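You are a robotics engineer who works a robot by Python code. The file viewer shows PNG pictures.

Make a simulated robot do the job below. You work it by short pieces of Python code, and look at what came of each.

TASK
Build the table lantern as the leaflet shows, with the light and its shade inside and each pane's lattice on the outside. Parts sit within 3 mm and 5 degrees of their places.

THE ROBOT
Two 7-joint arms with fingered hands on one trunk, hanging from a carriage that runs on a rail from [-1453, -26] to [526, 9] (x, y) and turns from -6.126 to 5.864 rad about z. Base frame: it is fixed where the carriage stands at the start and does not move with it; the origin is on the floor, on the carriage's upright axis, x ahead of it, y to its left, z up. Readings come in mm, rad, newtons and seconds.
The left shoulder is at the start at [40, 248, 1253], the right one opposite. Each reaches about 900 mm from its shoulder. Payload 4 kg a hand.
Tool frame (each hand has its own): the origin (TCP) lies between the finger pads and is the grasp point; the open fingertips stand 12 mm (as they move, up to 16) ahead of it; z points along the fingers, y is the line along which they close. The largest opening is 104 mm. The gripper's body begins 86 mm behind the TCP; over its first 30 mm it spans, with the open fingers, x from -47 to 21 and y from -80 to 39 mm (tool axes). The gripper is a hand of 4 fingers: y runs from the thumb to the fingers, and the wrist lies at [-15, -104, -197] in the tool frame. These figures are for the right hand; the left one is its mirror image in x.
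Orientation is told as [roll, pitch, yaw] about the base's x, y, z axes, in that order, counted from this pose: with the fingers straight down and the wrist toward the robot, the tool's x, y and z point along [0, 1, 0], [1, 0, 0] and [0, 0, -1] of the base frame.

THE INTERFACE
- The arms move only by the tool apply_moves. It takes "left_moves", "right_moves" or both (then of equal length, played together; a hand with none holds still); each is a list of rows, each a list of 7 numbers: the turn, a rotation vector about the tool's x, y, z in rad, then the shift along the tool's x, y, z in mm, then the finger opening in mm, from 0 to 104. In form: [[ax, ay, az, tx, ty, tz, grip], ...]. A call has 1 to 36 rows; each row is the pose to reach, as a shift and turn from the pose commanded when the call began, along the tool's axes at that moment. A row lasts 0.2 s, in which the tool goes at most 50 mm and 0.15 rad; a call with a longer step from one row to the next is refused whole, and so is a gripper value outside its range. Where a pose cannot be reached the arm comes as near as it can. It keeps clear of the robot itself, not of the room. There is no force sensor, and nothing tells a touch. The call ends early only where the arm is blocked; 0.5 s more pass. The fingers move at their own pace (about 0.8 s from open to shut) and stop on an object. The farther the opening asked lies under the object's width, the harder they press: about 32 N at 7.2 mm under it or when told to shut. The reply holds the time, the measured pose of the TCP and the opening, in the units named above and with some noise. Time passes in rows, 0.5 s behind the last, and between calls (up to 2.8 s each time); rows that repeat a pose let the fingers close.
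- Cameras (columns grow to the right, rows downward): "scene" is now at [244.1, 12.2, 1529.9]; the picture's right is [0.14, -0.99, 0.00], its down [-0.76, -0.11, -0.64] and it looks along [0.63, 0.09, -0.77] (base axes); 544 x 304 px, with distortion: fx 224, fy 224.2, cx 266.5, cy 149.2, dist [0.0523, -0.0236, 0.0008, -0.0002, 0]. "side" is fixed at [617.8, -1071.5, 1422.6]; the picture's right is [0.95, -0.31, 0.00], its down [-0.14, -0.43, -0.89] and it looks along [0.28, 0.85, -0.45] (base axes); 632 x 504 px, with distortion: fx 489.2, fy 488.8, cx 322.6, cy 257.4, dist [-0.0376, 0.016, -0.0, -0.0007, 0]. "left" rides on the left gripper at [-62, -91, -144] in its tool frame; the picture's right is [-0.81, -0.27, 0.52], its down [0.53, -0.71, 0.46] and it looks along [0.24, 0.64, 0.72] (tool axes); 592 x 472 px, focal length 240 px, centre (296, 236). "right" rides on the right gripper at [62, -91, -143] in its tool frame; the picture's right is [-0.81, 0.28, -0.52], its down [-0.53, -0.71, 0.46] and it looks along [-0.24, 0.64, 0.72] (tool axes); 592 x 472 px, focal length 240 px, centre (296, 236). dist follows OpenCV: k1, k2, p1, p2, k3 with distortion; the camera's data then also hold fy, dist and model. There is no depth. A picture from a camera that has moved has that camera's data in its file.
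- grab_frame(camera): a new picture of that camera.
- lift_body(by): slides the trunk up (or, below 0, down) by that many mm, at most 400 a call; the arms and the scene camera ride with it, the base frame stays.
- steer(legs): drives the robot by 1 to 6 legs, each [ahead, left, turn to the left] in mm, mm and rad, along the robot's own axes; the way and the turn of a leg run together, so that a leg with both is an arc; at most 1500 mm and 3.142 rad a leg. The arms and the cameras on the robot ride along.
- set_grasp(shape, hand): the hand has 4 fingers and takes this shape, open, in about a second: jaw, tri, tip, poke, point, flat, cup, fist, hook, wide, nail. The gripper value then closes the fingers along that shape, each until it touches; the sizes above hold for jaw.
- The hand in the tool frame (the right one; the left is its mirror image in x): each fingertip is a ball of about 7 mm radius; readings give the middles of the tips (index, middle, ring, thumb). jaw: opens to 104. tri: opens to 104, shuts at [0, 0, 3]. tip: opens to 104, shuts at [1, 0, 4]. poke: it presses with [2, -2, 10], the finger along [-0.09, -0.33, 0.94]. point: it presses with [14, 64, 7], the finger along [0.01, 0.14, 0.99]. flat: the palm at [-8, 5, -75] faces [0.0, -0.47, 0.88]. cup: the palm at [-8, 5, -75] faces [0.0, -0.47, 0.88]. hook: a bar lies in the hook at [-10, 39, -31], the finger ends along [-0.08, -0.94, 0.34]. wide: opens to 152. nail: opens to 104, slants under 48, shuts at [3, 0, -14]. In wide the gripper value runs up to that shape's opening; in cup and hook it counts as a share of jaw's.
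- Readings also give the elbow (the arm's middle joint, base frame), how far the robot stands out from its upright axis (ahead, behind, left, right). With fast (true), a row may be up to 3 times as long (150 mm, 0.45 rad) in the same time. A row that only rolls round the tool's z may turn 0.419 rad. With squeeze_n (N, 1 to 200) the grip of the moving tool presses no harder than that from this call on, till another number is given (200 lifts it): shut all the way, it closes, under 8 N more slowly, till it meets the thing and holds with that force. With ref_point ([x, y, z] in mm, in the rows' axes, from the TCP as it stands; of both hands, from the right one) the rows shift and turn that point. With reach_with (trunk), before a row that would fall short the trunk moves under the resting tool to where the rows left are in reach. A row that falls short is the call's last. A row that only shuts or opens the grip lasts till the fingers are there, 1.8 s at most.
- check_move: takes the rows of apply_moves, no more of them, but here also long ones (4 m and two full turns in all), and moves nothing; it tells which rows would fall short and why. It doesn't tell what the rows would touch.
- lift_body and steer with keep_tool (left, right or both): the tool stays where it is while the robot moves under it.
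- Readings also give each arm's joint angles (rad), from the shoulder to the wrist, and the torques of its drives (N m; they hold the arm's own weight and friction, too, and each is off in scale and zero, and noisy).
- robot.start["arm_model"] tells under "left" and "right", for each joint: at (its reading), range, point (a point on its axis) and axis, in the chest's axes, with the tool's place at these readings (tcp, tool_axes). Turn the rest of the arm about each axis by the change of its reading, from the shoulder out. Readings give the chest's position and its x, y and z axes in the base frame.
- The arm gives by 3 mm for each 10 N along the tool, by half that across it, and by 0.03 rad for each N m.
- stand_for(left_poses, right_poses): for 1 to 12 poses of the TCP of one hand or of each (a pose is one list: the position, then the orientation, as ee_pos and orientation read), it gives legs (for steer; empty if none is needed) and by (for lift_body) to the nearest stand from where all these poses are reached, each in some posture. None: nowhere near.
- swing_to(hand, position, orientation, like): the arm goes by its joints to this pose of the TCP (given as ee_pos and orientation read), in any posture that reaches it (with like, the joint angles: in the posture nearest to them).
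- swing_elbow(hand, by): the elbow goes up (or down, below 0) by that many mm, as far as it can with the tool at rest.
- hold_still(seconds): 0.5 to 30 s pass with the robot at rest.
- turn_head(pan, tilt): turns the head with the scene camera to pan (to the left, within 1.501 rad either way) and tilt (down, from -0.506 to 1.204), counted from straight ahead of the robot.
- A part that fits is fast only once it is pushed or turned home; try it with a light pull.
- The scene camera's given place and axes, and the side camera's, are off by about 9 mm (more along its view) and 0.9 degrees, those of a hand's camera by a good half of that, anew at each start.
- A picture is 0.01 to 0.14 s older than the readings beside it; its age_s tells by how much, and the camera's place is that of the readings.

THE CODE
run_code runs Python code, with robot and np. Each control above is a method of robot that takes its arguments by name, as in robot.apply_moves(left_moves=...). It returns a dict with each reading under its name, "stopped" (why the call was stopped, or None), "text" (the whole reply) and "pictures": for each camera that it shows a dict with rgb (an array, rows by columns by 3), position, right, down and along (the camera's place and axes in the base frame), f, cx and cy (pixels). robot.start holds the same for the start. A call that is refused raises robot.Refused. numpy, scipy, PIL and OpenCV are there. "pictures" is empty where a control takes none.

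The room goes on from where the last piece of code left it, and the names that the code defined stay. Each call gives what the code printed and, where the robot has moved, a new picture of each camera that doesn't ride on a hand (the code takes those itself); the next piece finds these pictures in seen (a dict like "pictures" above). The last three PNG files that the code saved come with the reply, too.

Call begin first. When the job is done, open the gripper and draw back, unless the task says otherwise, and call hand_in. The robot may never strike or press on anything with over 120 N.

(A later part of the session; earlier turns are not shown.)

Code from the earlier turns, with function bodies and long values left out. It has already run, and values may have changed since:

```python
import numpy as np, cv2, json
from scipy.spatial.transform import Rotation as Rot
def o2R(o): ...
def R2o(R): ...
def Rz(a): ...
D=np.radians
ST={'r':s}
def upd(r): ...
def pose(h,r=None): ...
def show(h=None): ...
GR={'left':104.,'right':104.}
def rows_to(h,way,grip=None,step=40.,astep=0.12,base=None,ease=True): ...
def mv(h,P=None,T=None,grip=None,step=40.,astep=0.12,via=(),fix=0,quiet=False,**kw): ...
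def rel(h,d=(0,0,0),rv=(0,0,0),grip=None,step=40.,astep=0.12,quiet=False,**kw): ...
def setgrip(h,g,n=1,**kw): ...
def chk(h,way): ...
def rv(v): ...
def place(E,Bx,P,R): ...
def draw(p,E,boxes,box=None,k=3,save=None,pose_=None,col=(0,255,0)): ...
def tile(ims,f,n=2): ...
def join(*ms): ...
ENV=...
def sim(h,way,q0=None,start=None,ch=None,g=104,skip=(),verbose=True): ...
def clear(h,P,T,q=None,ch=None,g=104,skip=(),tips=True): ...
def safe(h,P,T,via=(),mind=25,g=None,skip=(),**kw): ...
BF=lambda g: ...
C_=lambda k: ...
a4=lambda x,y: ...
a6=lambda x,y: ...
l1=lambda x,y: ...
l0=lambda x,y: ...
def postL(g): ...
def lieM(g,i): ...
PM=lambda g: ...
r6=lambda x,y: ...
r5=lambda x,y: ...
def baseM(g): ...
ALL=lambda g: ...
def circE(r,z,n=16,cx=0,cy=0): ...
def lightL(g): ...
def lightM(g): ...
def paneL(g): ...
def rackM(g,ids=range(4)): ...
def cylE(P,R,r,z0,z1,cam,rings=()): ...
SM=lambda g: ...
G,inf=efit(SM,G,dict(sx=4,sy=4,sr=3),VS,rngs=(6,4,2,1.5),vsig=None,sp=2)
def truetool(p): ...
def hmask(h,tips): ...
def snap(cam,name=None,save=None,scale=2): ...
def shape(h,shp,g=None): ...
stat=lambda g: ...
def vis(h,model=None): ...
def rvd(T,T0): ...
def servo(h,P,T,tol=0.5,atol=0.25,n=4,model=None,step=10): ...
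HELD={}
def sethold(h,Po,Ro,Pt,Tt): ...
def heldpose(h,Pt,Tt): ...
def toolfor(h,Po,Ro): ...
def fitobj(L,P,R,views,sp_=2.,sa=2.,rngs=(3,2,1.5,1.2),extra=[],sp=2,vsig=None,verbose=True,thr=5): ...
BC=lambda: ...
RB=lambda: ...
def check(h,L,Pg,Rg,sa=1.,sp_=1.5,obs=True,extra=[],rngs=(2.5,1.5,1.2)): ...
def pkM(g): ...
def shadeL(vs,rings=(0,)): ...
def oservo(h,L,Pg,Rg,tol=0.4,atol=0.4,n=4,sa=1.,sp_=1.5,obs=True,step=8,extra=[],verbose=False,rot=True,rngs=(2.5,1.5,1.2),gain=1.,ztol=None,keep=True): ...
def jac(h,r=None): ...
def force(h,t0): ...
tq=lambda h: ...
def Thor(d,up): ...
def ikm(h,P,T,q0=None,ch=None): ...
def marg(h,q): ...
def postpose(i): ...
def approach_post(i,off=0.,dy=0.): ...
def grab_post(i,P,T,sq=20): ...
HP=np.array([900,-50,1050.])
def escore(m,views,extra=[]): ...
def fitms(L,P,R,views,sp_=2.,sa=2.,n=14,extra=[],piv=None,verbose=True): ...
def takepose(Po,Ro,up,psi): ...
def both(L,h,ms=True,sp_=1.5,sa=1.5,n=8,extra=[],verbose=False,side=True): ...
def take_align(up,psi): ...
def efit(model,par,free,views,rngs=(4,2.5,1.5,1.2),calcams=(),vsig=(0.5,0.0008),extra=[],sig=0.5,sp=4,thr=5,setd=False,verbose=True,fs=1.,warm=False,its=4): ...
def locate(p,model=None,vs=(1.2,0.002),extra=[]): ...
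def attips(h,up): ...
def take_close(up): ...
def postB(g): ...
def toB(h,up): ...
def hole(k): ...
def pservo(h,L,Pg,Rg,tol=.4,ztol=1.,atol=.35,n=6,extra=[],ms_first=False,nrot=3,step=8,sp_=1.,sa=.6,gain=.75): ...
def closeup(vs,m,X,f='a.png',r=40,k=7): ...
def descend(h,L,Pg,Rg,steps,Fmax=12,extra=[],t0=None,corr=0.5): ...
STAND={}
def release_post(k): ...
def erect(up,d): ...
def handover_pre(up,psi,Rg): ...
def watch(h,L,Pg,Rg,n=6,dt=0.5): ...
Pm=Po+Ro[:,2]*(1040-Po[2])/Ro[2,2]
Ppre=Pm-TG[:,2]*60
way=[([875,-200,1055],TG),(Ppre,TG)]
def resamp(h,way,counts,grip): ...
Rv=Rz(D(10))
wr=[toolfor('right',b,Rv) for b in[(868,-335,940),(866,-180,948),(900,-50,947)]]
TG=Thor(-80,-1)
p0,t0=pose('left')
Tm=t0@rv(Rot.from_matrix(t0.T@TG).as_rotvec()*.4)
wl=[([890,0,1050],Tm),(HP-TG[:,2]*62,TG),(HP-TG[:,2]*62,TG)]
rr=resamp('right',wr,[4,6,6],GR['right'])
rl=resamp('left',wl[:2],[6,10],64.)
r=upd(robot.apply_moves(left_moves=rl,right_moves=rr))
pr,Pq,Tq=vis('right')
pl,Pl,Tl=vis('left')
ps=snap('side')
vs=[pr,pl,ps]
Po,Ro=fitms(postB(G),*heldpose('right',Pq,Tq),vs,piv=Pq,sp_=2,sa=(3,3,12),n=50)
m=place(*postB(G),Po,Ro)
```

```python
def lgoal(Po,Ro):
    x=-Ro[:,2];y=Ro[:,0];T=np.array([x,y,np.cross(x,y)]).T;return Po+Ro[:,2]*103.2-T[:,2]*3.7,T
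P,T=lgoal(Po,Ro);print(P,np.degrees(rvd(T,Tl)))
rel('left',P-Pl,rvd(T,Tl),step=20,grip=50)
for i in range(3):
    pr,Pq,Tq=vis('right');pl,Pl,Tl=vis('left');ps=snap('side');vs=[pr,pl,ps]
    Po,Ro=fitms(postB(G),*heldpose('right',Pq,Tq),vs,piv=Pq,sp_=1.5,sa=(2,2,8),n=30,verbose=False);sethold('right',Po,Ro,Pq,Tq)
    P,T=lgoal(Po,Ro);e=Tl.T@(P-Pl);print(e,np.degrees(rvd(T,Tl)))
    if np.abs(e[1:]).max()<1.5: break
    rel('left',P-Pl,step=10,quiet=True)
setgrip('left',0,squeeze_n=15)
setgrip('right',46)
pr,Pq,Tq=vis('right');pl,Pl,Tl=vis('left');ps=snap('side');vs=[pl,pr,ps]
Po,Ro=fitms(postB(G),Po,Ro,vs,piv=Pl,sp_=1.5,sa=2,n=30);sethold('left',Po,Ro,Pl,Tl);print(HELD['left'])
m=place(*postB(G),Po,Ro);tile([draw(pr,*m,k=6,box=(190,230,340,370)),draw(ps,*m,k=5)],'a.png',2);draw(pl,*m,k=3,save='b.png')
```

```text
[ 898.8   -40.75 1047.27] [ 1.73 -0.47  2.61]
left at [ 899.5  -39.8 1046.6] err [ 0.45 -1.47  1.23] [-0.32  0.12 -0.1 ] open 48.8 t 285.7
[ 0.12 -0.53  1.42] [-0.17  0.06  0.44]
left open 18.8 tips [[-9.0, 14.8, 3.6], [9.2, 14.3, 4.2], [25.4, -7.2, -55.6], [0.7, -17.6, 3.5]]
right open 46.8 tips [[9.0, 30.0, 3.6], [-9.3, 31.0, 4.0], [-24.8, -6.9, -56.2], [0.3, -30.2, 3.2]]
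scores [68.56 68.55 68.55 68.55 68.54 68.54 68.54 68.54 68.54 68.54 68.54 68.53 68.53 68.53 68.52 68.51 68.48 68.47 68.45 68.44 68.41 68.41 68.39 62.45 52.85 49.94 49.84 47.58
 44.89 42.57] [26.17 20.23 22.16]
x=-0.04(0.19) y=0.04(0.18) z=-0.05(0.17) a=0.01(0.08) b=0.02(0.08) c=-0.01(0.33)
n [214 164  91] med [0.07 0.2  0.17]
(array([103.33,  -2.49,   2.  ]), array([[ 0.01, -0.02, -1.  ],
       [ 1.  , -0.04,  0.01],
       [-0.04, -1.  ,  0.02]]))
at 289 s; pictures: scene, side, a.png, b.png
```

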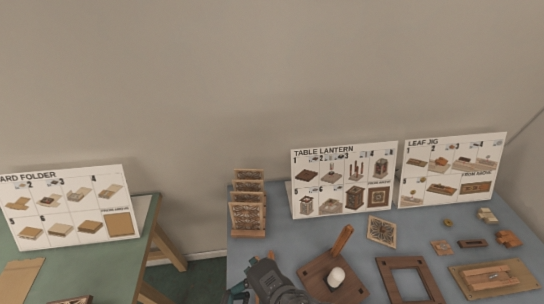

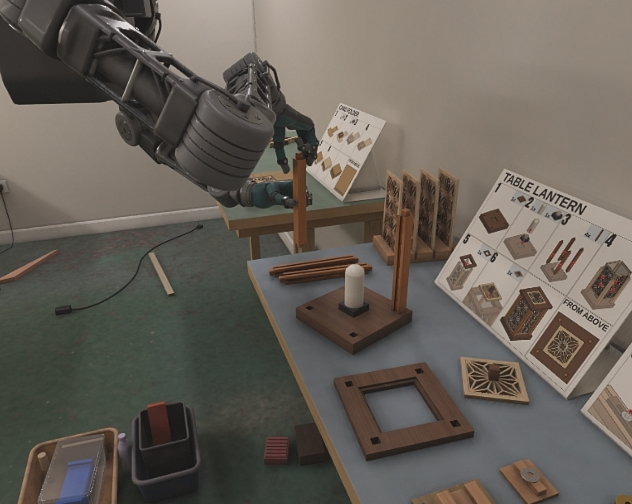

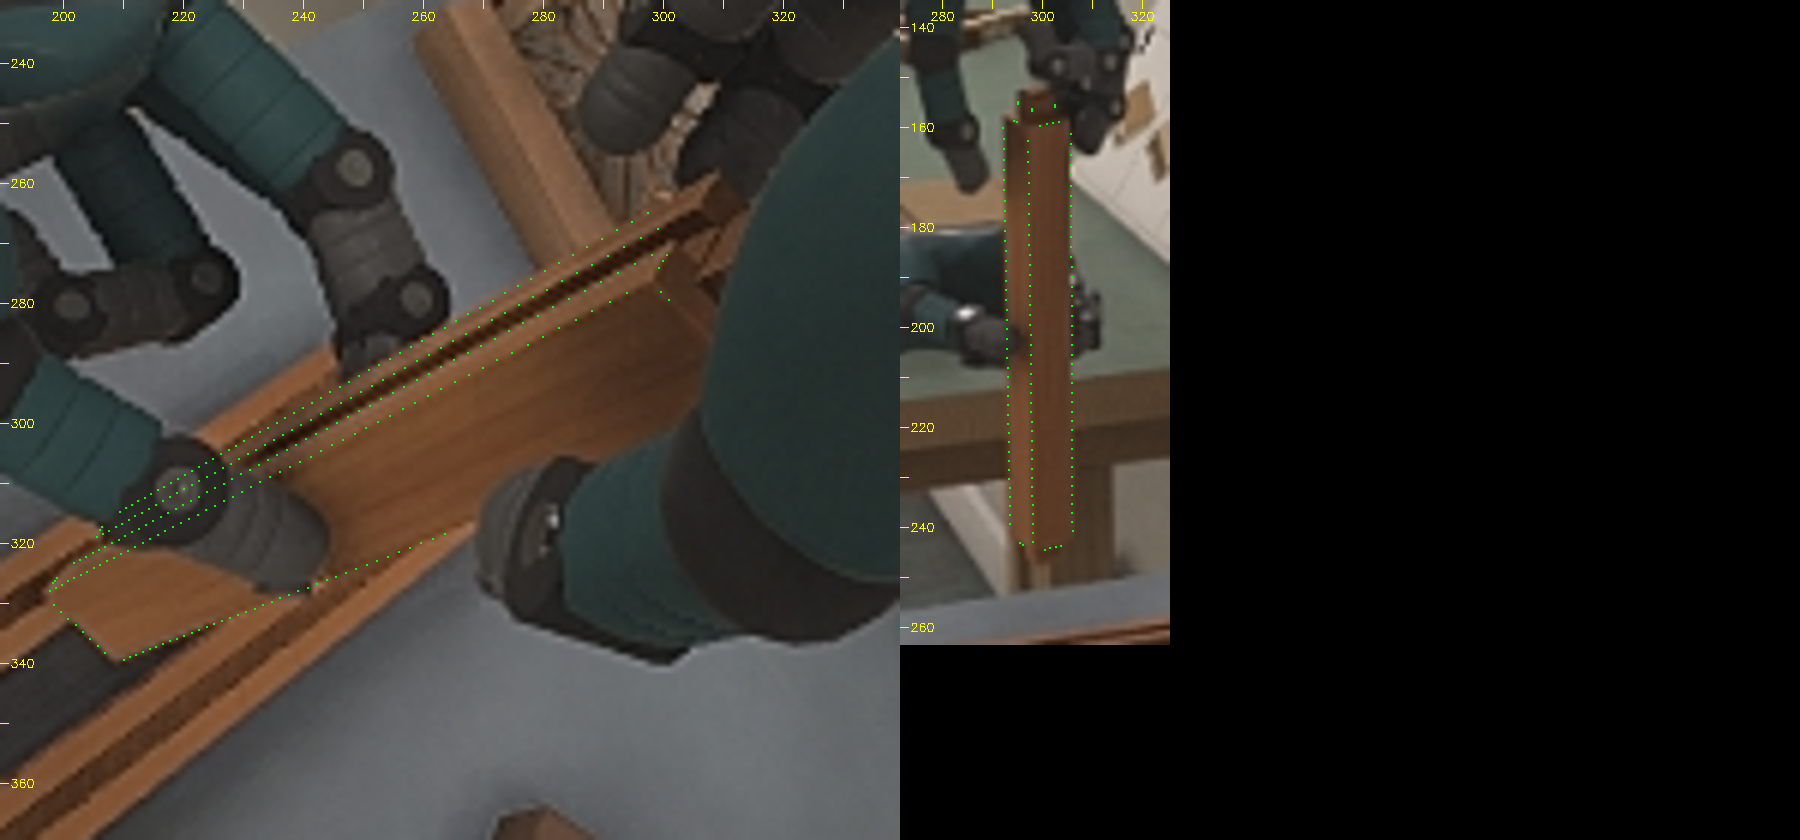

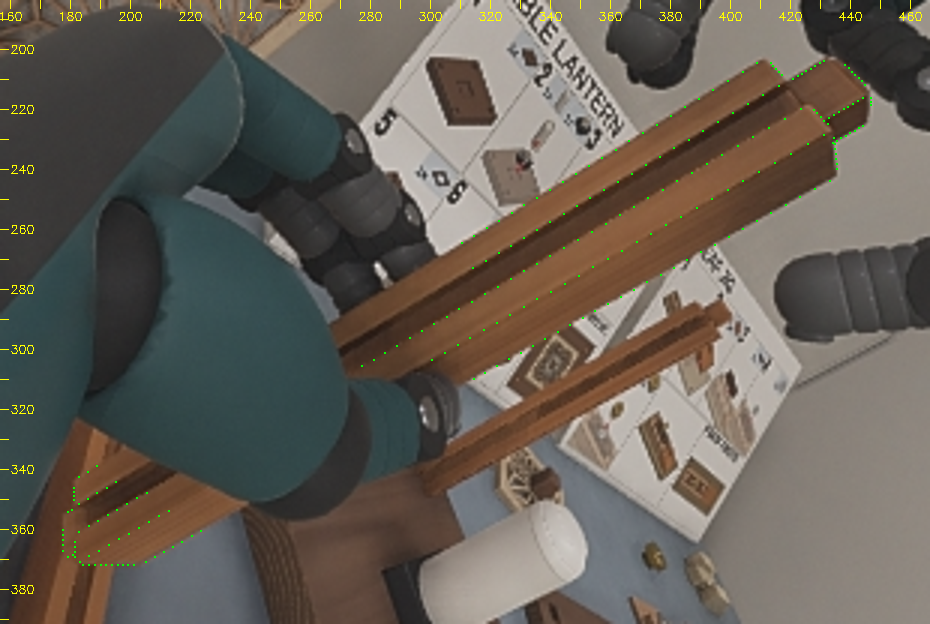

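```python
Ph,Rh=hole(3)
pr0,tr0=pose('right')
for hp in([900,-50,1050],[930,-80,1050],[950,-60,1030]):
  hp=np.array(hp,float)
  for d in(-20,-35,-50,-65):
    e,w,q=sim('left',[(hp,Thor(d,-1))],g=22,skip=('other',),verbose=False)
    Tr=o2R(D([0,0,d]))
    e2,w2,q2=sim('right',[(pr0+[0,0,60],tr0),(hp+[0,0,150],Tr),(hp+[0,0,87],Tr)],g=46,skip=('other',),verbose=False)
    T3=o2R(D([0,0,-66.7]))
    e3,w3,q3=sim('right',[([865,-180,1140],T3),([865,-330,1140],T3),(Ph+[0,0,190],T3)],q0=q2,start=(hp+[0,0,87],Tr),g=22,skip=('other',),verbose=False)
    print(hp,d,'L',round(e,1),w,marg('left',q),'R',round(e2,1),marg('right',q2),'ins',round(e3,1),w3,marg('right',q3),q3)
```

```text
[ 900.  -50. 1050.] -20 L 0.0 (132.0, 'table', 'hand11') (0.44, 2) R 0.0 (0.4, 4) ins 0.0 (86.8, 'shade', 'hand3') (0.46, 4) [ 1.56  0.91 -2.08  2.06  0.79 -1.53  2.31]
[ 900.  -50. 1050.] -35 L 0.0 (133.3, 'table', 'hand11') (0.47, 2) R 0.0 (0.48, 4) ins 0.0 (86.8, 'shade', 'hand3') (0.46, 4) [ 1.56  0.91 -2.08  2.06  0.79 -1.53  2.31]
[ 900.  -50. 1050.] -50 L 0.0 (132.8, 'table', 'hand11') (0.5, 2) R 0.0 (0.39, 7) ins 0.0 (86.8, 'shade', 'hand3') (0.46, 4) [ 1.56  0.91 -2.08  2.06  0.79 -1.53  2.31]
[ 900.  -50. 1050.] -65 L 0.0 (131.3, 'table', 'hand11') (0.69, 2) R 0.0 (0.22, 7) ins 0.0 (86.8, 'shade', 'hand3') (0.46, 4) [ 1.56  0.91 -2.08  2.06  0.79 -1.53  2.31]
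[ 930.  -80. 1050.] -20 L 0.0 (130.0, 'table', 'hand11') (0.39, 2) R 0.0 (0.43, 4) ins 0.0 (86.8, 'shade', 'hand3') (0.46, 4) [ 1.56  0.91 -2.08  2.06  0.79 -1.53  2.31]
[ 930.  -80. 1050.] -35 L 0.0 (130.3, 'table', 'hand11') (0.46, 2) R 0.0 (0.5, 3) ins 0.0 (86.8, 'shade', 'hand3') (0.46, 4) [ 1.56  0.91 -2.08  2.06  0.79 -1.53  2.31]
[ 930.  -80. 1050.] -50 L 0.0 (128.5, 'table', 'hand11') (0.49, 2) R 0.0 (0.47, 3) ins 0.0 (86.8, 'shade', 'hand3') (0.46, 4) [ 1.56  0.91 -2.08  2.06  0.79 -1.53  2.31]
[ 930.  -80. 1050.] -65 L 0.0 (124.2, 'table', 'hand11') (0.64, 2) R 0.0 (0.31, 7) ins 0.0 (86.8, 'shade', 'hand3') (0.46, 4) [ 1.56  0.91 -2.08  2.06  0.79 -1.53  2.31]
[ 950.  -60. 1030.] -20 L 0.0 (110.1, 'table', 'hand11') (0.43, 2) R 0.0 (0.54, 6) ins 0.0 (86.8, 'shade', 'hand3') (0.46, 4) [ 1.56  0.91 -2.08  2.06  0.79 -1.53  2.31]
[ 950.  -60. 1030.] -35 L 0.0 (110.2, 'table', 'hand11') (0.46, 2) R 0.0 (0.5, 3) ins 0.0 (86.8, 'shade', 'hand3') (0.46, 4) [ 1.56  0.91 -2.08  2.06  0.79 -1.53  2.31]
[ 950.  -60. 1030.] -50 L 0.0 (106.2, 'table', 'hand11') (0.49, 2) R 0.0 (0.45, 2) ins 0.0 (86.8, 'shade', 'hand3') (0.46, 4) [ 1.56  0.91 -2.08  2.06  0.79 -1.53  2.31]
[ 950.  -60. 1030.] -65 L 0.0 (102.2, 'table', 'hand11') (0.66, 2) R 0.0 (0.36, 7) ins 0.0 (86.8, 'shade', 'hand3') (0.46, 4) [ 1.56  0.91 -2.08  2.06  0.79 -1.53  2.31]
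at 289 s; pictures: none, as the robot has not moved
```

```python
a,b=HELD['left'];HELD['left']=(a+b[:,2]*G['pl']/2,b)
p0,t0=pose('right');rel('right',[0,0,70],step=15)
HP=np.array([920,-60,1045.]);Rg=Rz(D(-40+90))
P,T=toolfor('left',HP,Rg);print(np.degrees(R2o(T)),T[:,2]);r=chk('left',[(P,T)])
assert 'every row is in reach' in r['text']
safe('left',P,T,mind=10,g=22,step=20,astep=.08,fix=1)
p0,t0=pose('right');r=chk('right',[(HP+[0,0,155],o2R(D([0,0,-40]))),(HP+[0,0,87],None)])
assert 'every row is in reach' in r['text']
Po,Ro=handover_pre(1,-40,Rg);show()
```

```text
right at [ 896.7  -43.9 1205.7] err [-2.2  0.2 -1.1] [0. 0. 0.] open 47.0 t 290.2
[-91.09  -0.58  47.72] [ 0.74 -0.67  0.02]
every row is in reach
left fingertips at the last pose, as now bent (base frame): [[929.0, -48.0, 1053.0], [929.0, -47.0, 1036.0], [865.0, -15.0, 1018.0], [908.0, -70.0, 1045.0]]
left at [ 917.6  -55.6 1043.9] err [ 0.44 -0.66  1.2 ] [ 0.3  -0.27  0.22] open 16.1 t 292.8
every row is in reach
right fingertips at the last pose, as now bent (base frame): [[948.0, -74.0, 1130.0], [937.0, -88.0, 1130.0], [898.0, -76.0, 1188.0], [896.0, -42.0, 1130.0]]
  WARN locate left [0.2769716311425863] [359] [ 0.94  0.25 -0.42]
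  WARN locate right [0.24399370825326605] [311] [ 1.13 -0.23  0.13]
post [ 920.04  -58.86 1043.  ] [-0.26 -1.33 -0.59] [ 1.12 -1.44  3.8 ]
right at [ 916.1  -61.6 1197.8] err [ 1.92  3.14 -2.82] [0.5  0.35 0.09] open 47.0 t 295.6
  WARN locate left [0.2610868913080521] [356] [ 1.35 -1.26  0.21]
 servo [  0.87   3.23 -20.81] [ 0.37  0.1  -0.1 ] [457] [0.17]
 servo [ 0.11 -0.36 -1.63] [-0.15  0.08  0.12] [450] [0.14]
  WARN locate left [0.2501092079011573] [356] [ 0.91 -1.15  0.28]
take err [-0.81 -1.02 46.56] [-0.13  0.22  0.13] post [ 919.28  -58.39 1042.93] [-0.02  0.01  1.  ]
  WARN locate left [0.26277943847231994] [356] [ 1.04 -1.07  0.42]
take err [-0.61  0.44 -2.14] [-0.16  0.04  0.06] post [ 919.31  -58.53 1042.82] [-0.03  0.01  1.  ]
  WARN locate left [0.24345976533058214] [356] [ 0.86 -1.06  0.48]
take err [-2.41 -1.98 -0.64] [-0.07 -1.93  0.29] post [ 919.17  -58.44 1043.18] [-0.06  0.    1.  ]
  WARN locate left [0.2588236025370176] [353] [ 0.52 -1.24  0.49]
take err [-0.31  0.67  0.99] [ 0.1  -0.33 -0.17] post [ 918.88  -58.42 1043.24] [-0.06  0.    1.  ]
  WARN locate left [0.2783615237404762] [357] [ 1.   -1.25  0.47]
take err [-0.37  0.39  0.59] [ 0.1  -0.41 -0.12] post [ 919.1   -58.49 1043.14] [-0.06  0.    1.  ]
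[(array([ 1.  , -1.25,  0.47]), [0.2783615237404762]), (array([-0.42, -0.6 ,  0.5 ]), [0.1434485279893078])]
left [916.9, -53.8, 1043.8] [-91.04  -0.29  47.5 ] open 16.5 q [-0.415, 0.009, -0.613, 1.655, 1.033, 0.777, 0.405] elb [482.0, 249.2, 1146.6]
right [913.6, -56.7, 1129.9] [  1.78  -2.41 -40.11] open 47.0 q [1.473, 0.206, -1.857, 1.99, 0.84, -1.799, 2.344] elb [807.2, -341.7, 1407.5]
t 299.8 robot [504.2, 10.9, -0.195] chest [503.3, 9.6, 1451.7]
at 300 s; pictures: scene, side, a.png, b.png
```

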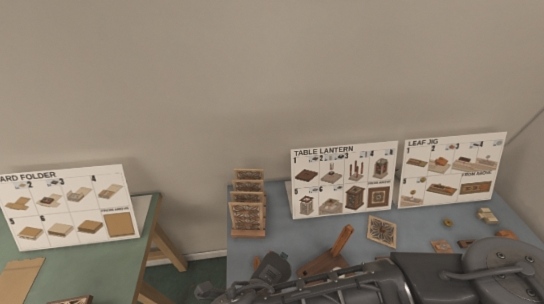

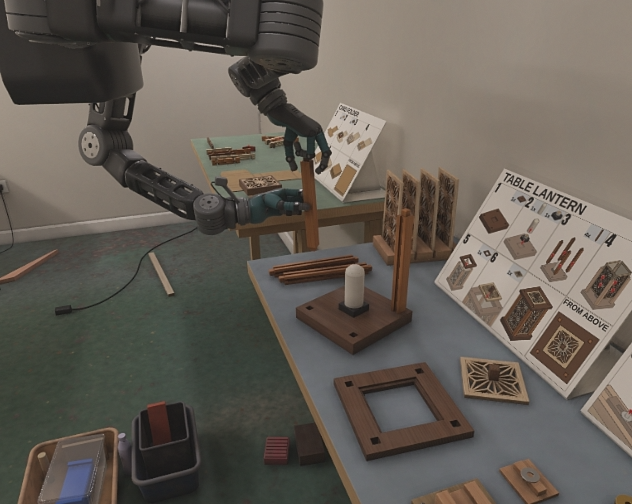

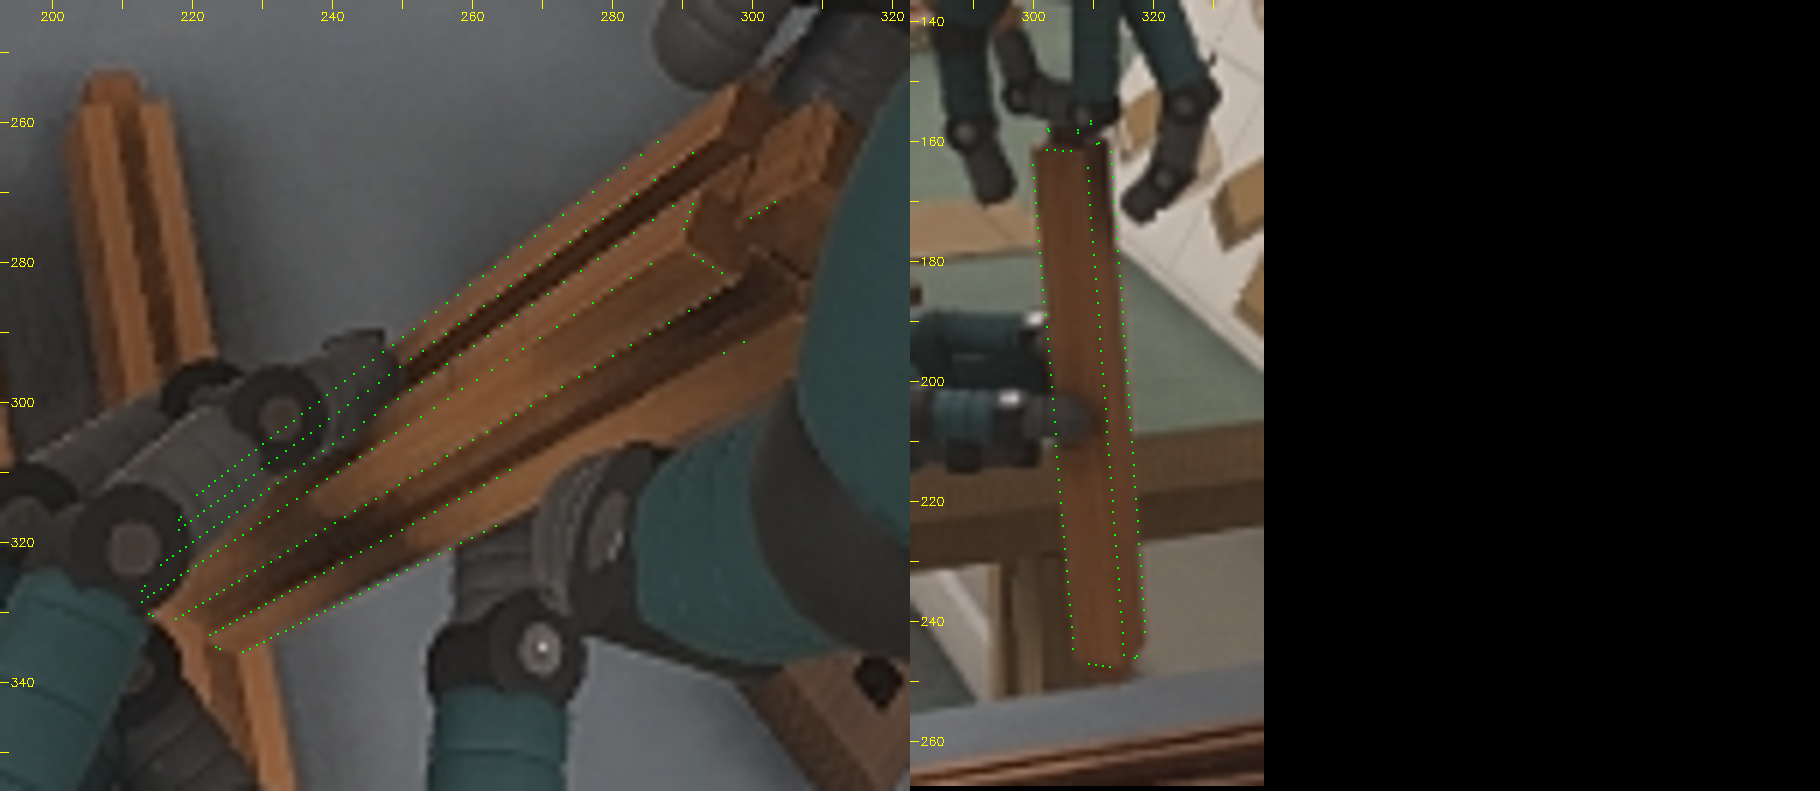

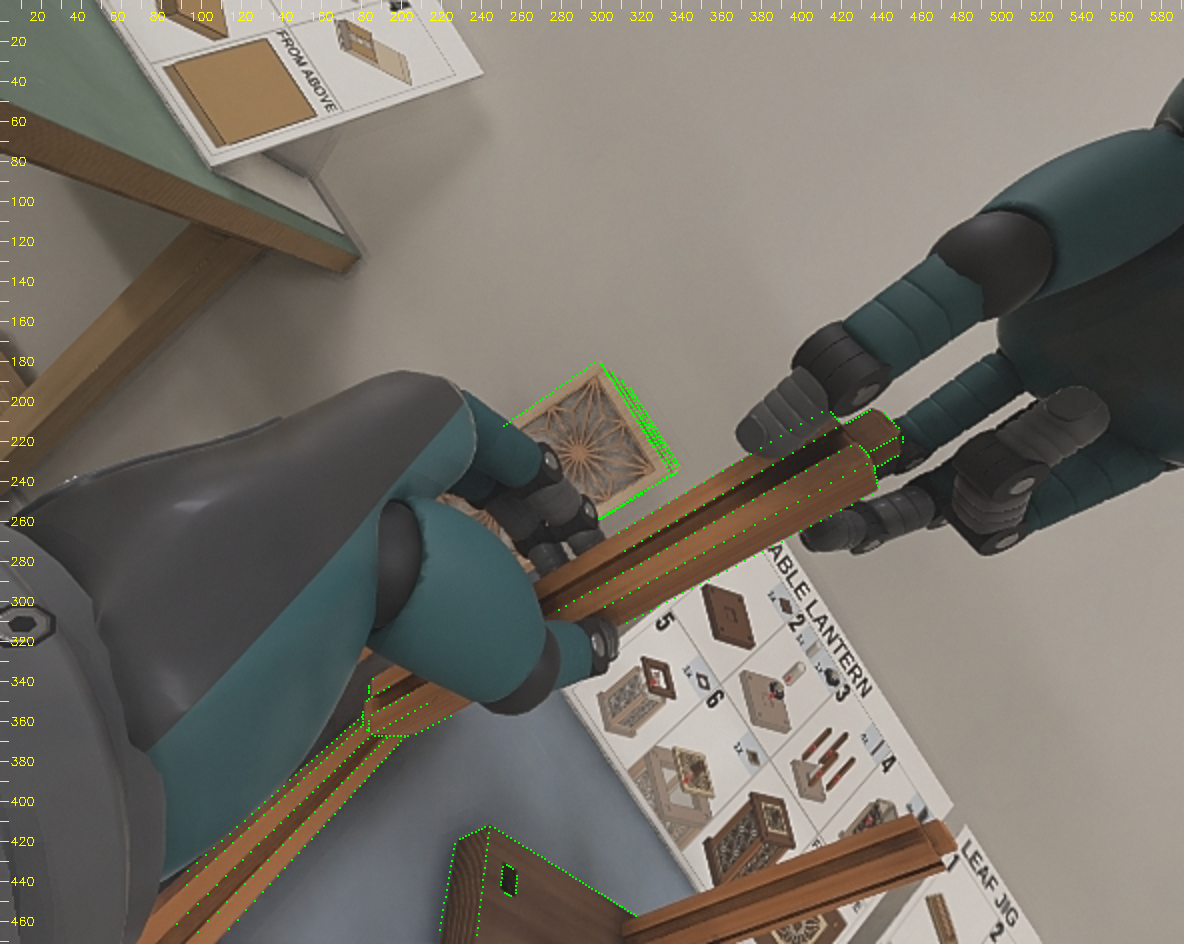

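```python
T3=o2R(D([0,0,-66.7]));r=chk('right',[([880,-180,1140],T3),([865,-330,1140],T3),(Ph+[0,0,230],T3),(Ph+[0,0,185],T3)])
assert 'every row is in reach' in r['text']
def take_close(up,sq=16):
    setgrip('right',0,squeeze_n=sq)
    vs,Po,Ro,_,(Pq,Tq)=both(postL(G),'left');sethold('right',Po,Ro,Pq,Tq);at=attips('right',up);print('at tips',at,ST['r']['right_fingertips'])
    if abs(at[0])>1.8 or not 14<ST['r']['right_opening']<22: raise Exception('grip off centre')
    setgrip('left',48)
    p0,t0=pose('left');rel('left',-t0[:,2]*70,step=25)
    pr,Pq,Tq=vis('right');vs=[pr,vis('left')[0],snap('side')]
    Po,Ro=fitms(postL(G),*heldpose('right',Pq,Tq),vs,piv=Pq,sp_=1,sa=1.5,n=10,verbose=False);sethold('right',Po,Ro,Pq,Tq);print(HELD['right'],'at tips',attips('right',up),ST['r']['right_fingertips'])
take_close(1);toB('right',1)
P,T=toolfor('right',Ph+[0,0,40],Rh);print(P,np.degrees(R2o(T)))
safe('right',P,T,via=[([875,-180,1140],T),([865,-330,1140],T),(P+[0,0,15],T)],step=30,astep=.08,mind=15)
To=o2R(D([10,5,-45]));p0,t0=pose('left')
print(ST['r']['right_fingertips'])
sim('left',[([880,-10,1040],To),([880,-60,990],To)],g=48)
vs,Po,Ro,_,_=both(postB(G),'right',verbose=True);print(Po-Ph,np.degrees(rvd(Ro,Rh)),HELD['right'])
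closeup(vs,join(place(*postB(G),Po,Ro),baseM(G)),Ph+[0,0,20],'c.png')
```

```text
every row is in reach
right fingertips at the last pose, as now bent (base frame): [[932.0, -384.0, 1069.0], [916.0, -392.0, 1069.0], [886.0, -364.0, 1128.0], [900.0, -332.0, 1070.0]]
right open 15.5 tips [[8.6, 13.4, 3.6], [-8.8, 13.8, 3.9], [-24.7, -7.3, -56.4], [-0.3, -14.5, 2.6]]
  WARN locate left [0.24452200697892215] [358] [ 0.88 -1.11  0.31]
at tips [-0.5  -4.35  3.7 ] [[8.6, 13.4, 3.6], [-8.8, 13.8, 3.9], [-24.7, -7.3, -56.4], [-0.3, -14.5, 2.6]]
left open 47.9 tips [[-9.4, 31.3, 4.2], [9.3, 30.6, 3.8], [25.7, -6.5, -56.3], [0.2, -32.3, 2.9]]
left at [ 865.    -8.2 1044.8] err [ 0.3   1.69 -2.17] [ 0.08 -0.08 -0.  ] open 47.7 t 303.9
(array([-1.61, -1.93, 86.32]), array([[ 1.  ,  0.02,  0.01],
       [ 0.02, -1.  , -0.02],
       [ 0.01,  0.02, -1.  ]])) at tips [-0.39 -3.56  3.7 ] [[7.5, 13.7, 4.0], [-9.6, 13.4, 2.4], [-25.2, -5.4, -65.0], [-0.1, -13.8, 2.7]]
[ 913.21 -362.13 1117.6 ] [  0.84   1.13 -65.48]
right at [ 912.4 -363.4 1117.2] err [0.81 1.27 0.4 ] [0.22 0.18 0.3 ] open 12.2 t 307.5
[[9.2, 13.1, 3.9], [-8.6, 12.8, 2.5], [-25.2, -5.4, -65.0], [-0.3, -14.4, 3.0]]
sim left ikerr 38.4 (113.3, 'table', 'hand0') q [-0.09  0.11 -0.76  1.97  2.85  1.3  -2.99]
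scores [47.36 47.35 47.33 47.33 47.32 47.28 47.27 47.27] [26.41  0.   20.95]
x=-0.02(0.21) y=0.04(0.59) z=0.01(0.52) a=-0.01(0.26) b=0.01(0.09) c=-0.19(0.55)
n [185   0 123] med [0.12 0.   0.12]
[ 2.97 -3.49 39.61] [-0.41 -0.92 -0.76] (array([ -1.31,   1.25, 189.71]), array([[ 1.  ,  0.03,  0.  ],
       [ 0.03, -1.  , -0.03],
       [ 0.  ,  0.03, -1.  ]]))
at 308 s; pictures: scene, side, c.png
```

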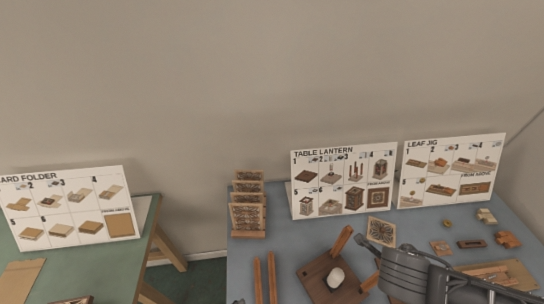

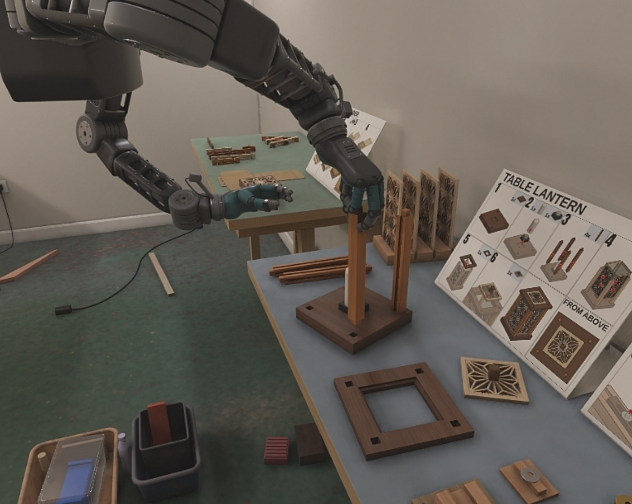

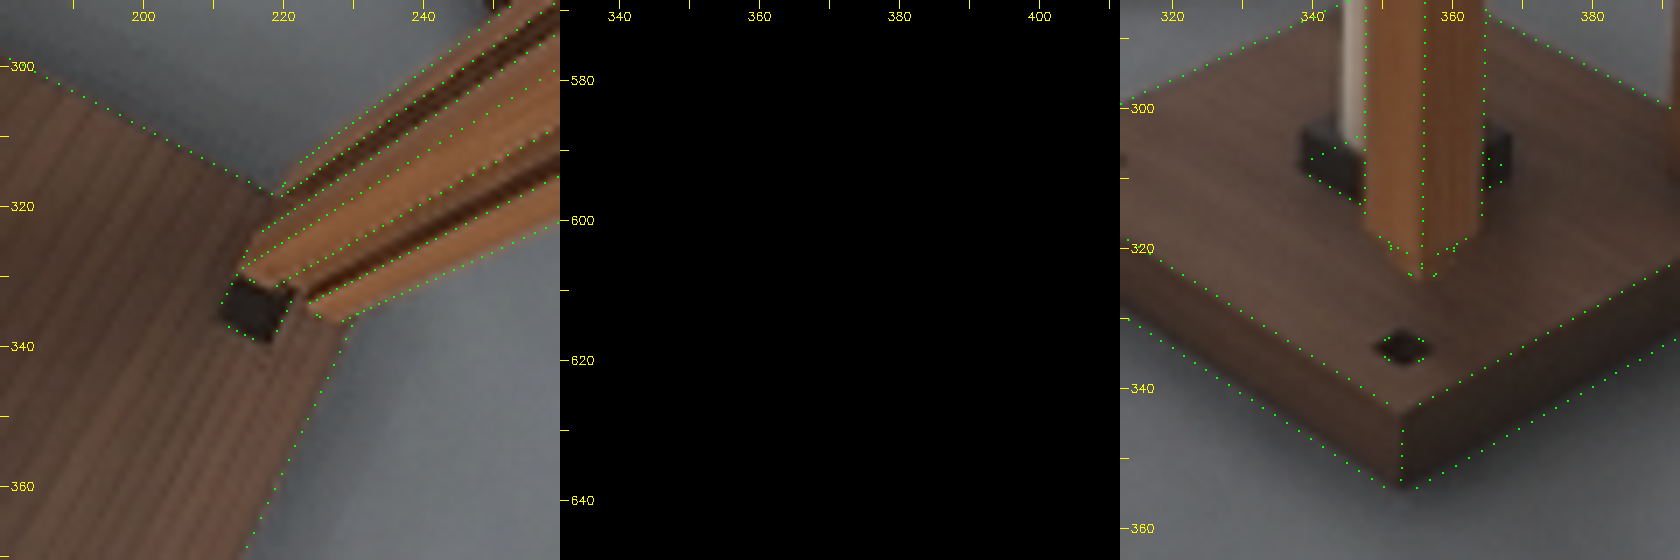

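```python
vs,Po,Ro=pservo('right',postB(G),Ph+[0,0,19],Rh,tol=1.5,ztol=2,n=2,atol=.5)
vs,Po,Ro=pservo('right',postB(G),Ph+[0,0,15.5],Rh,nrot=0,tol=.5,n=5)
e=Ph-Po
if np.abs(e[:2]).max()<.8 and np.degrees(np.abs(rvd(Rh,Ro)).max())<2:
    vs,Po,Ro,t0=descend('right',postB(G),Ph,Rh,[2,3,3,4,3,2],extra=baseM(G)[1],Fmax=5)
print(ST['r']['right_fingertips'])
closeup(vs,join(place(*postB(G),Po,Ro),baseM(G)),Ph,'c.png')
```

```text
err [ -2.98   3.5  -20.56] [0.4  0.93 0.66] inhand [ -1.31   1.27 189.78]
 err [ 1.3  -0.44  0.05] [-0.07 -0.45  0.39] inhand [ -2.66   1.1  189.96]
 err [ 1.29 -0.58 -3.4 ] [-0.14 -0.45  0.39] inhand [ -2.59   0.97 190.03]
 err [0.88 0.08 0.33] [-0.21 -0.48 -0.15] inhand [ -2.7    0.76 189.83]
 err [-0.25 -0.3   0.38] [-0.15 -0.42 -0.39] inhand [ -2.5    0.91 189.73]
h 14.47 xy [-0.2  -0.38] rot [-0.16 -0.42 -0.44] tool z 1092.14 F [-0. -0. -0.]
h 11.14 xy [-0.22 -0.46] rot [-0.14 -0.47 -0.37] tool z 1088.89 F [-0.1  0.1 -0.1]
h 7.72 xy [-0.02 -0.36] rot [-0.11 -0.38 -0.42] tool z 1085.47 F [ 0.5 -0.1 -0.8]
h 4.14 xy [0.16 0.45] rot [-0.29 -0.22 -0.38] tool z 1081.65 F [-0.4  0.1  0.6]
h 1.22 xy [0.09 0.06] rot [-0.33 -0.24 -0.51] tool z 1078.72 F [ 0.4 -0.3 -0.1]
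h 0.74 xy [-0.05 -0.28] rot [-0.32 -0.45 -1.11] tool z 1077.99 F [ 0.4 -0.2  2. ]
[[9.1, 11.8, 3.7], [-8.6, 12.8, 2.5], [-25.2, -5.4, -65.0], [-1.5, -16.0, 3.0]]
at 315 s; pictures: scene, side, c.png
```

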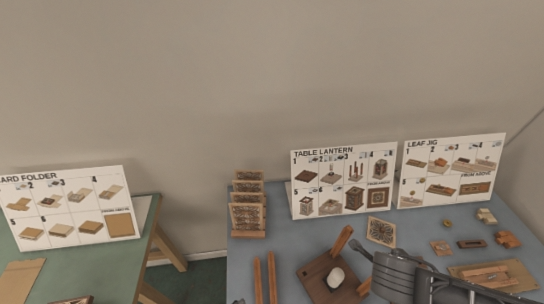

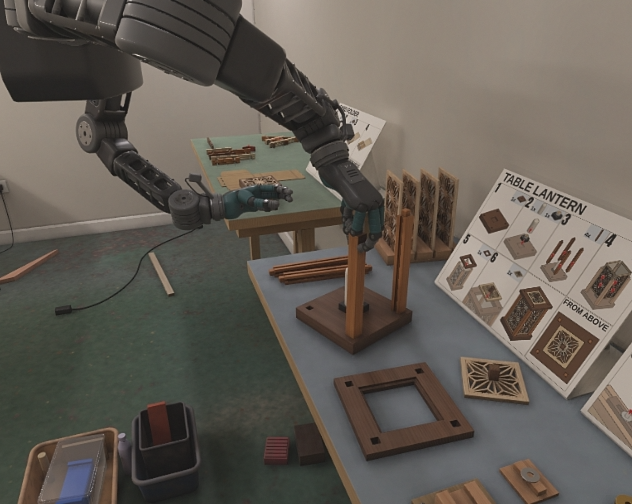

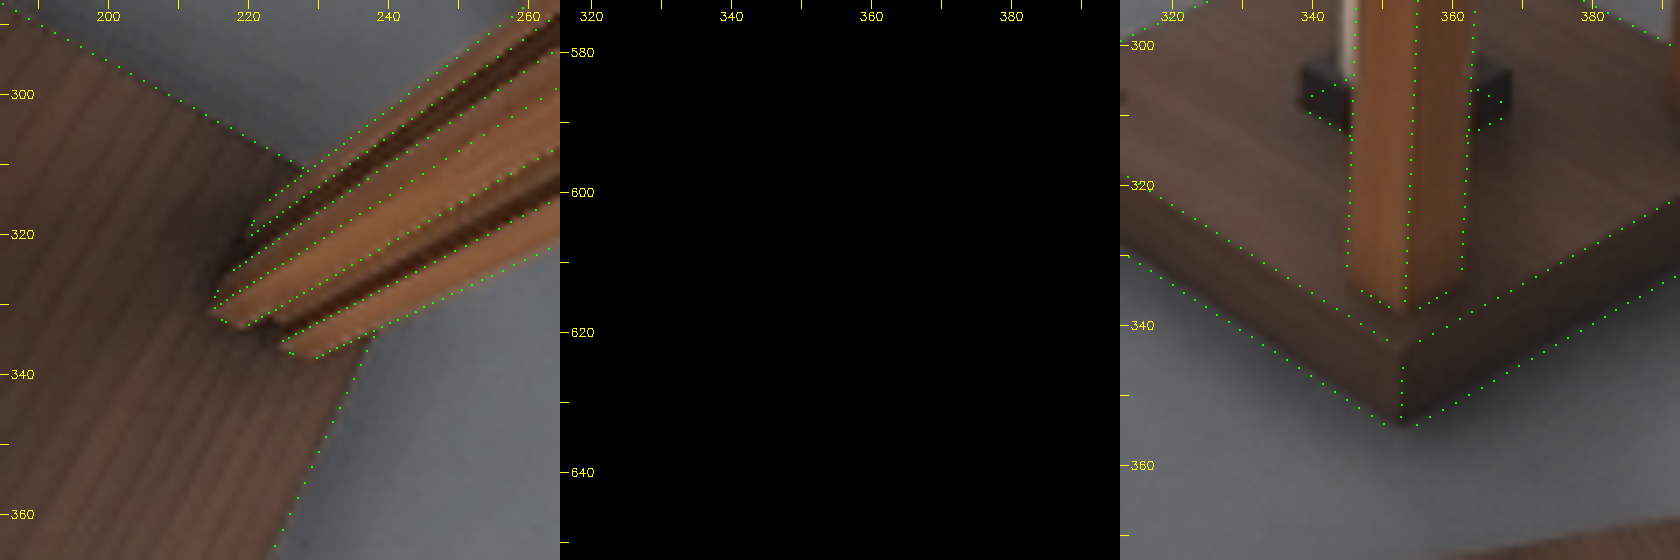

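```python
vs,Po,Ro,t0=descend('right',postB(G),Ph,Rh,[3,-4],extra=baseM(G)[1],t0=t0,Fmax=99,corr=0)
def release_post(k):
    Ph,Rh=hole(k)
    setgrip('right',46);rel('right',[0,0,68],step=12)
    vs=[vis('right')[0],vis('left')[0],snap('side')]
    Po,Ro=fitms(postB(G),Ph+[0,0,1.3],Rh,vs,sp_=.5,sa=.5,n=5,extra=baseM(G)[1]);print('post',k,Po-Ph,np.degrees(rvd(Ro,Rh)))
    STAND[k]=(Po,Ro);ENV['post%d'%k]=(Ph+[0,0,110],Rh,np.array([11,11,110.]))
    m=place(*postB(G),Po,Ro);tile([draw(vs[0],*m,k=5),draw(vs[2],*m,k=4)],'a.png',2)
release_post(3)
p0,t0=pose('right');ROBS=([880,-290,1160],o2R(D([0,0,20])))
safe('right',*ROBS,via=[(p0+[0,0,20],t0)],mind=10)
Tp=o2R(D([0,0,-85]));way=[([880,0,1050],Thor(-90,-1)),([920,-30,1030],Tp)]
sim('left',way,g=48);chk('left',way);show()
```

```text
h 1.16 xy [-0.36 -1.07] rot [-0.33 -0.88 -1.26] tool z 1077.49 F [-0.6  0.4  8.7]
h 1.45 xy [-0.03 -0.39] rot [-0.06 -0.43 -1.08] tool z 1077.86 F [ 1.2 -0.2 -1.1]
right open 46.7 tips [[7.7, 30.7, 3.8], [-8.5, 30.0, 5.0], [-24.9, -7.1, -55.2], [-0.4, -31.1, 2.7]]
right at [ 915.4 -361.4 1144.6] err [ 1.5 -0.3  2.4] [ 0.08  0.1  -0.11] open 46.7 t 319.6
scores [47.6  47.56 47.52 47.5  47.41] [25.93  0.   21.68]
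x=0.02(0.20) y=0.07(0.41) z=0.09(0.37) a=0.01(0.14) b=-0.01(0.08) c=-0.02(0.40)
n [165   0 118] med [0.12 0.   0.23]
post 3 [0.06 0.35 1.47] [ 0.16 -0.14 -0.  ]
right at [ 881.1 -292.2 1162.1] err [-1.1  2.2 -2.1] [ 0.13 -0.01  0.  ] open 46.7 t 323.1
sim left ikerr 0.2 (127.9, 'table', 'hand8') q [ 1.53  0.65 -2.18  1.92  1.15 -0.35  0.19]
every row is in reach
left fingertips at the last pose, as now bent (base frame): [[914.0, -61.0, 1025.0], [932.0, -59.0, 1025.0], [945.0, -20.0, 1085.0], [918.0, 3.0, 1026.0]]
left [864.9, -8.6, 1044.5] [-91.27  -0.23  47.44] open 47.7 q [-0.496, 0.216, -0.714, 1.763, 1.121, 0.925, 0.422] elb [473.0, 316.9, 1165.7]
right [881.1, -292.2, 1162.1] [-0.11  0.06 20.  ] open 46.7 q [1.686, 1.349, -2.016, 2.335, 0.953, -0.768, 0.681] elb [535.2, -564.9, 1454.1]
t 323.1 robot [504.2, 10.9, -0.195] chest [504.5, 8.2, 1456.0]
at 323 s; pictures: scene, side, a.png
```

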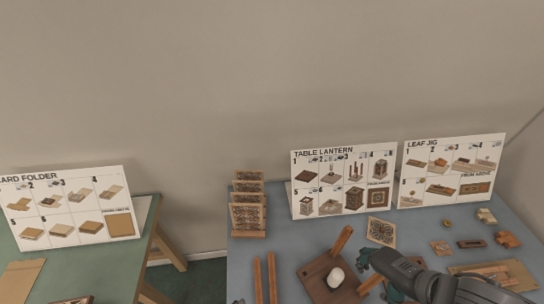

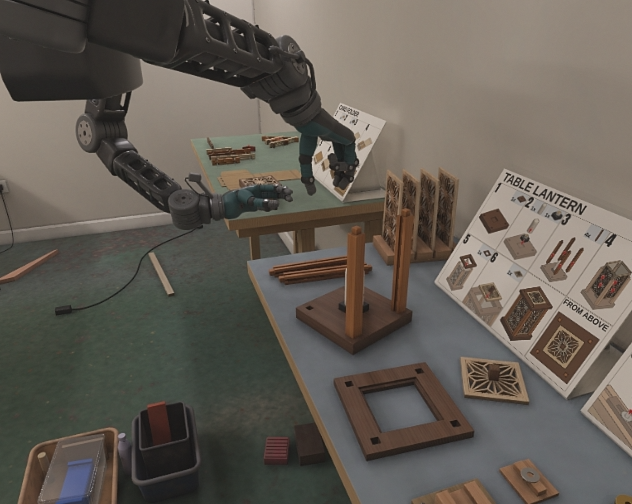

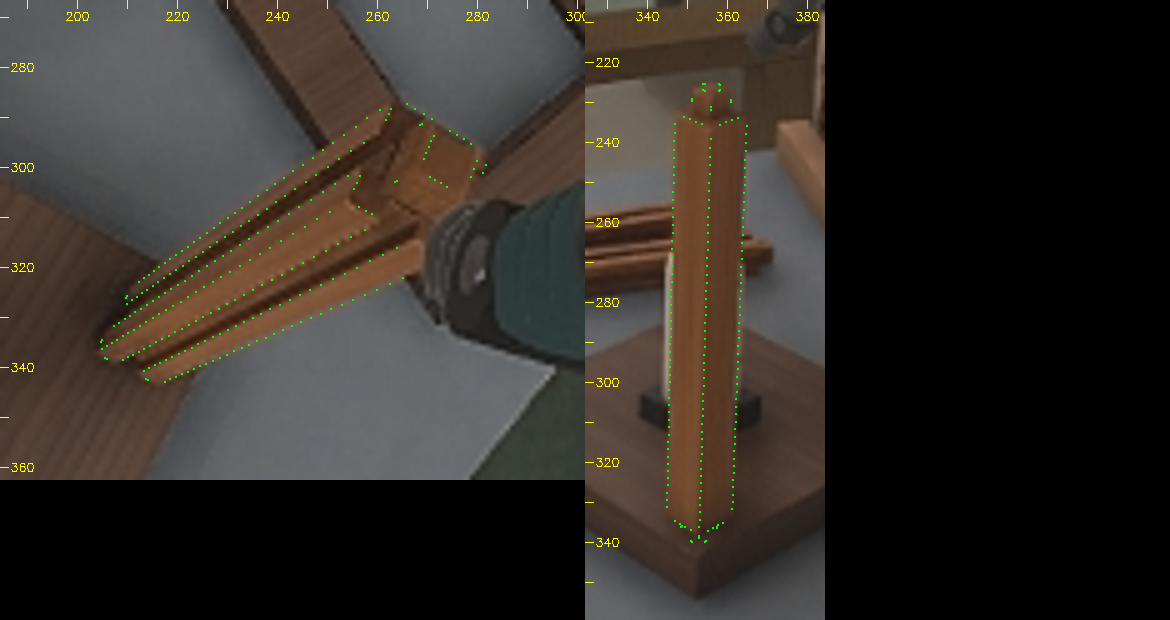

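```python
mv('left',*way[1],via=way[:1],step=30,grip=33);show('left')
P,T=approach_post(2,off=4,dy=-2)
grab_post(2,P,T,sq=18)
```

```text
left at [ 920.9  -28.5 1028.4] err [-0.9 -1.5  1.6] [-0.31  0.2  -0.32] open 31.0 t 328.7
left [920.9, -28.5, 1028.4] [  0.23   0.29 -84.68] open 31.0 q [1.819, 0.382, -2.564, 1.922, 0.117, -0.106, 1.511] elb [911.0, 286.3, 1507.5]
t 328.7 robot [504.2, 10.9, -0.195] chest [504.4, 8.1, 1455.8]
left at [954.6 -82.4 922.4] err [ 0.7   2.05 -1.93] [ 0.09 -0.41  0.25] open 31.0 t 330.2
 servo [  1.03   2.21 -19.15] [-0.   -0.59  0.25] [632] [0.12]
 servo [-0.61 -1.79 -0.14] [ 0.04  0.4  -0.27] [653] [0.12]
 servo [0.15 1.34 1.06] [ 0.02 -0.13  0.28] [654] [0.11]
 servo [  0.13   1.33 -22.97] [ 0.01 -0.13  0.28] [655] [0.11]
 servo [-0.71  0.63  0.25] [ 0.01 -0.14  0.13] [669] [0.15]
 servo [-0.68  0.49 -0.01] [-0.   -0.17 -0.33] [669] [0.14]
 servo [-0.68  0.49 -3.  ] [-0.   -0.17 -0.33] [670] [0.15]
 servo [ 0.67 -1.1  -1.26] [ 0.04  0.29 -0.05] [661] [0.12]
 servo [ 0.56 -0.52  1.69] [ 0.07 -0.01  0.28] [667] [0.2]
left open 15.5 tips [[-8.5, 15.1, 3.0], [9.2, 15.1, 5.3], [24.7, -7.3, -57.5], [-0.1, -16.6, 3.2]]
x=-0.05(0.18) y=-1.14(0.10) z=0.61(0.16) a=2.50(0.38) b=-0.12(0.14) c=-0.63(0.08)
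n [198 188] med [0.11 0.15]
left at [955.  -78.1 908.9] err [-0.3 -0.7  0.6] [-0.11  0.12  0.  ] open 14.5 t 336.7
x=-0.00(0.17) y=-0.07(0.09) z=-0.12(0.15) a=0.21(0.41) b=-0.41(0.12) c=0.34(0.07)
n [198 206] med [0.19 0.16]
(array([-3.57, -0.55,  2.58]), array([[-0.01,  0.  ,  1.  ],
       [ 0.05,  1.  ,  0.  ],
       [-1.  ,  0.05, -0.01]])) [[-8.5, 15.1, 3.0], [9.2, 15.1, 5.3], [24.9, -4.7, -65.4], [-0.1, -16.6, 3.2]]
at 337 s; pictures: scene, side, a.png
```

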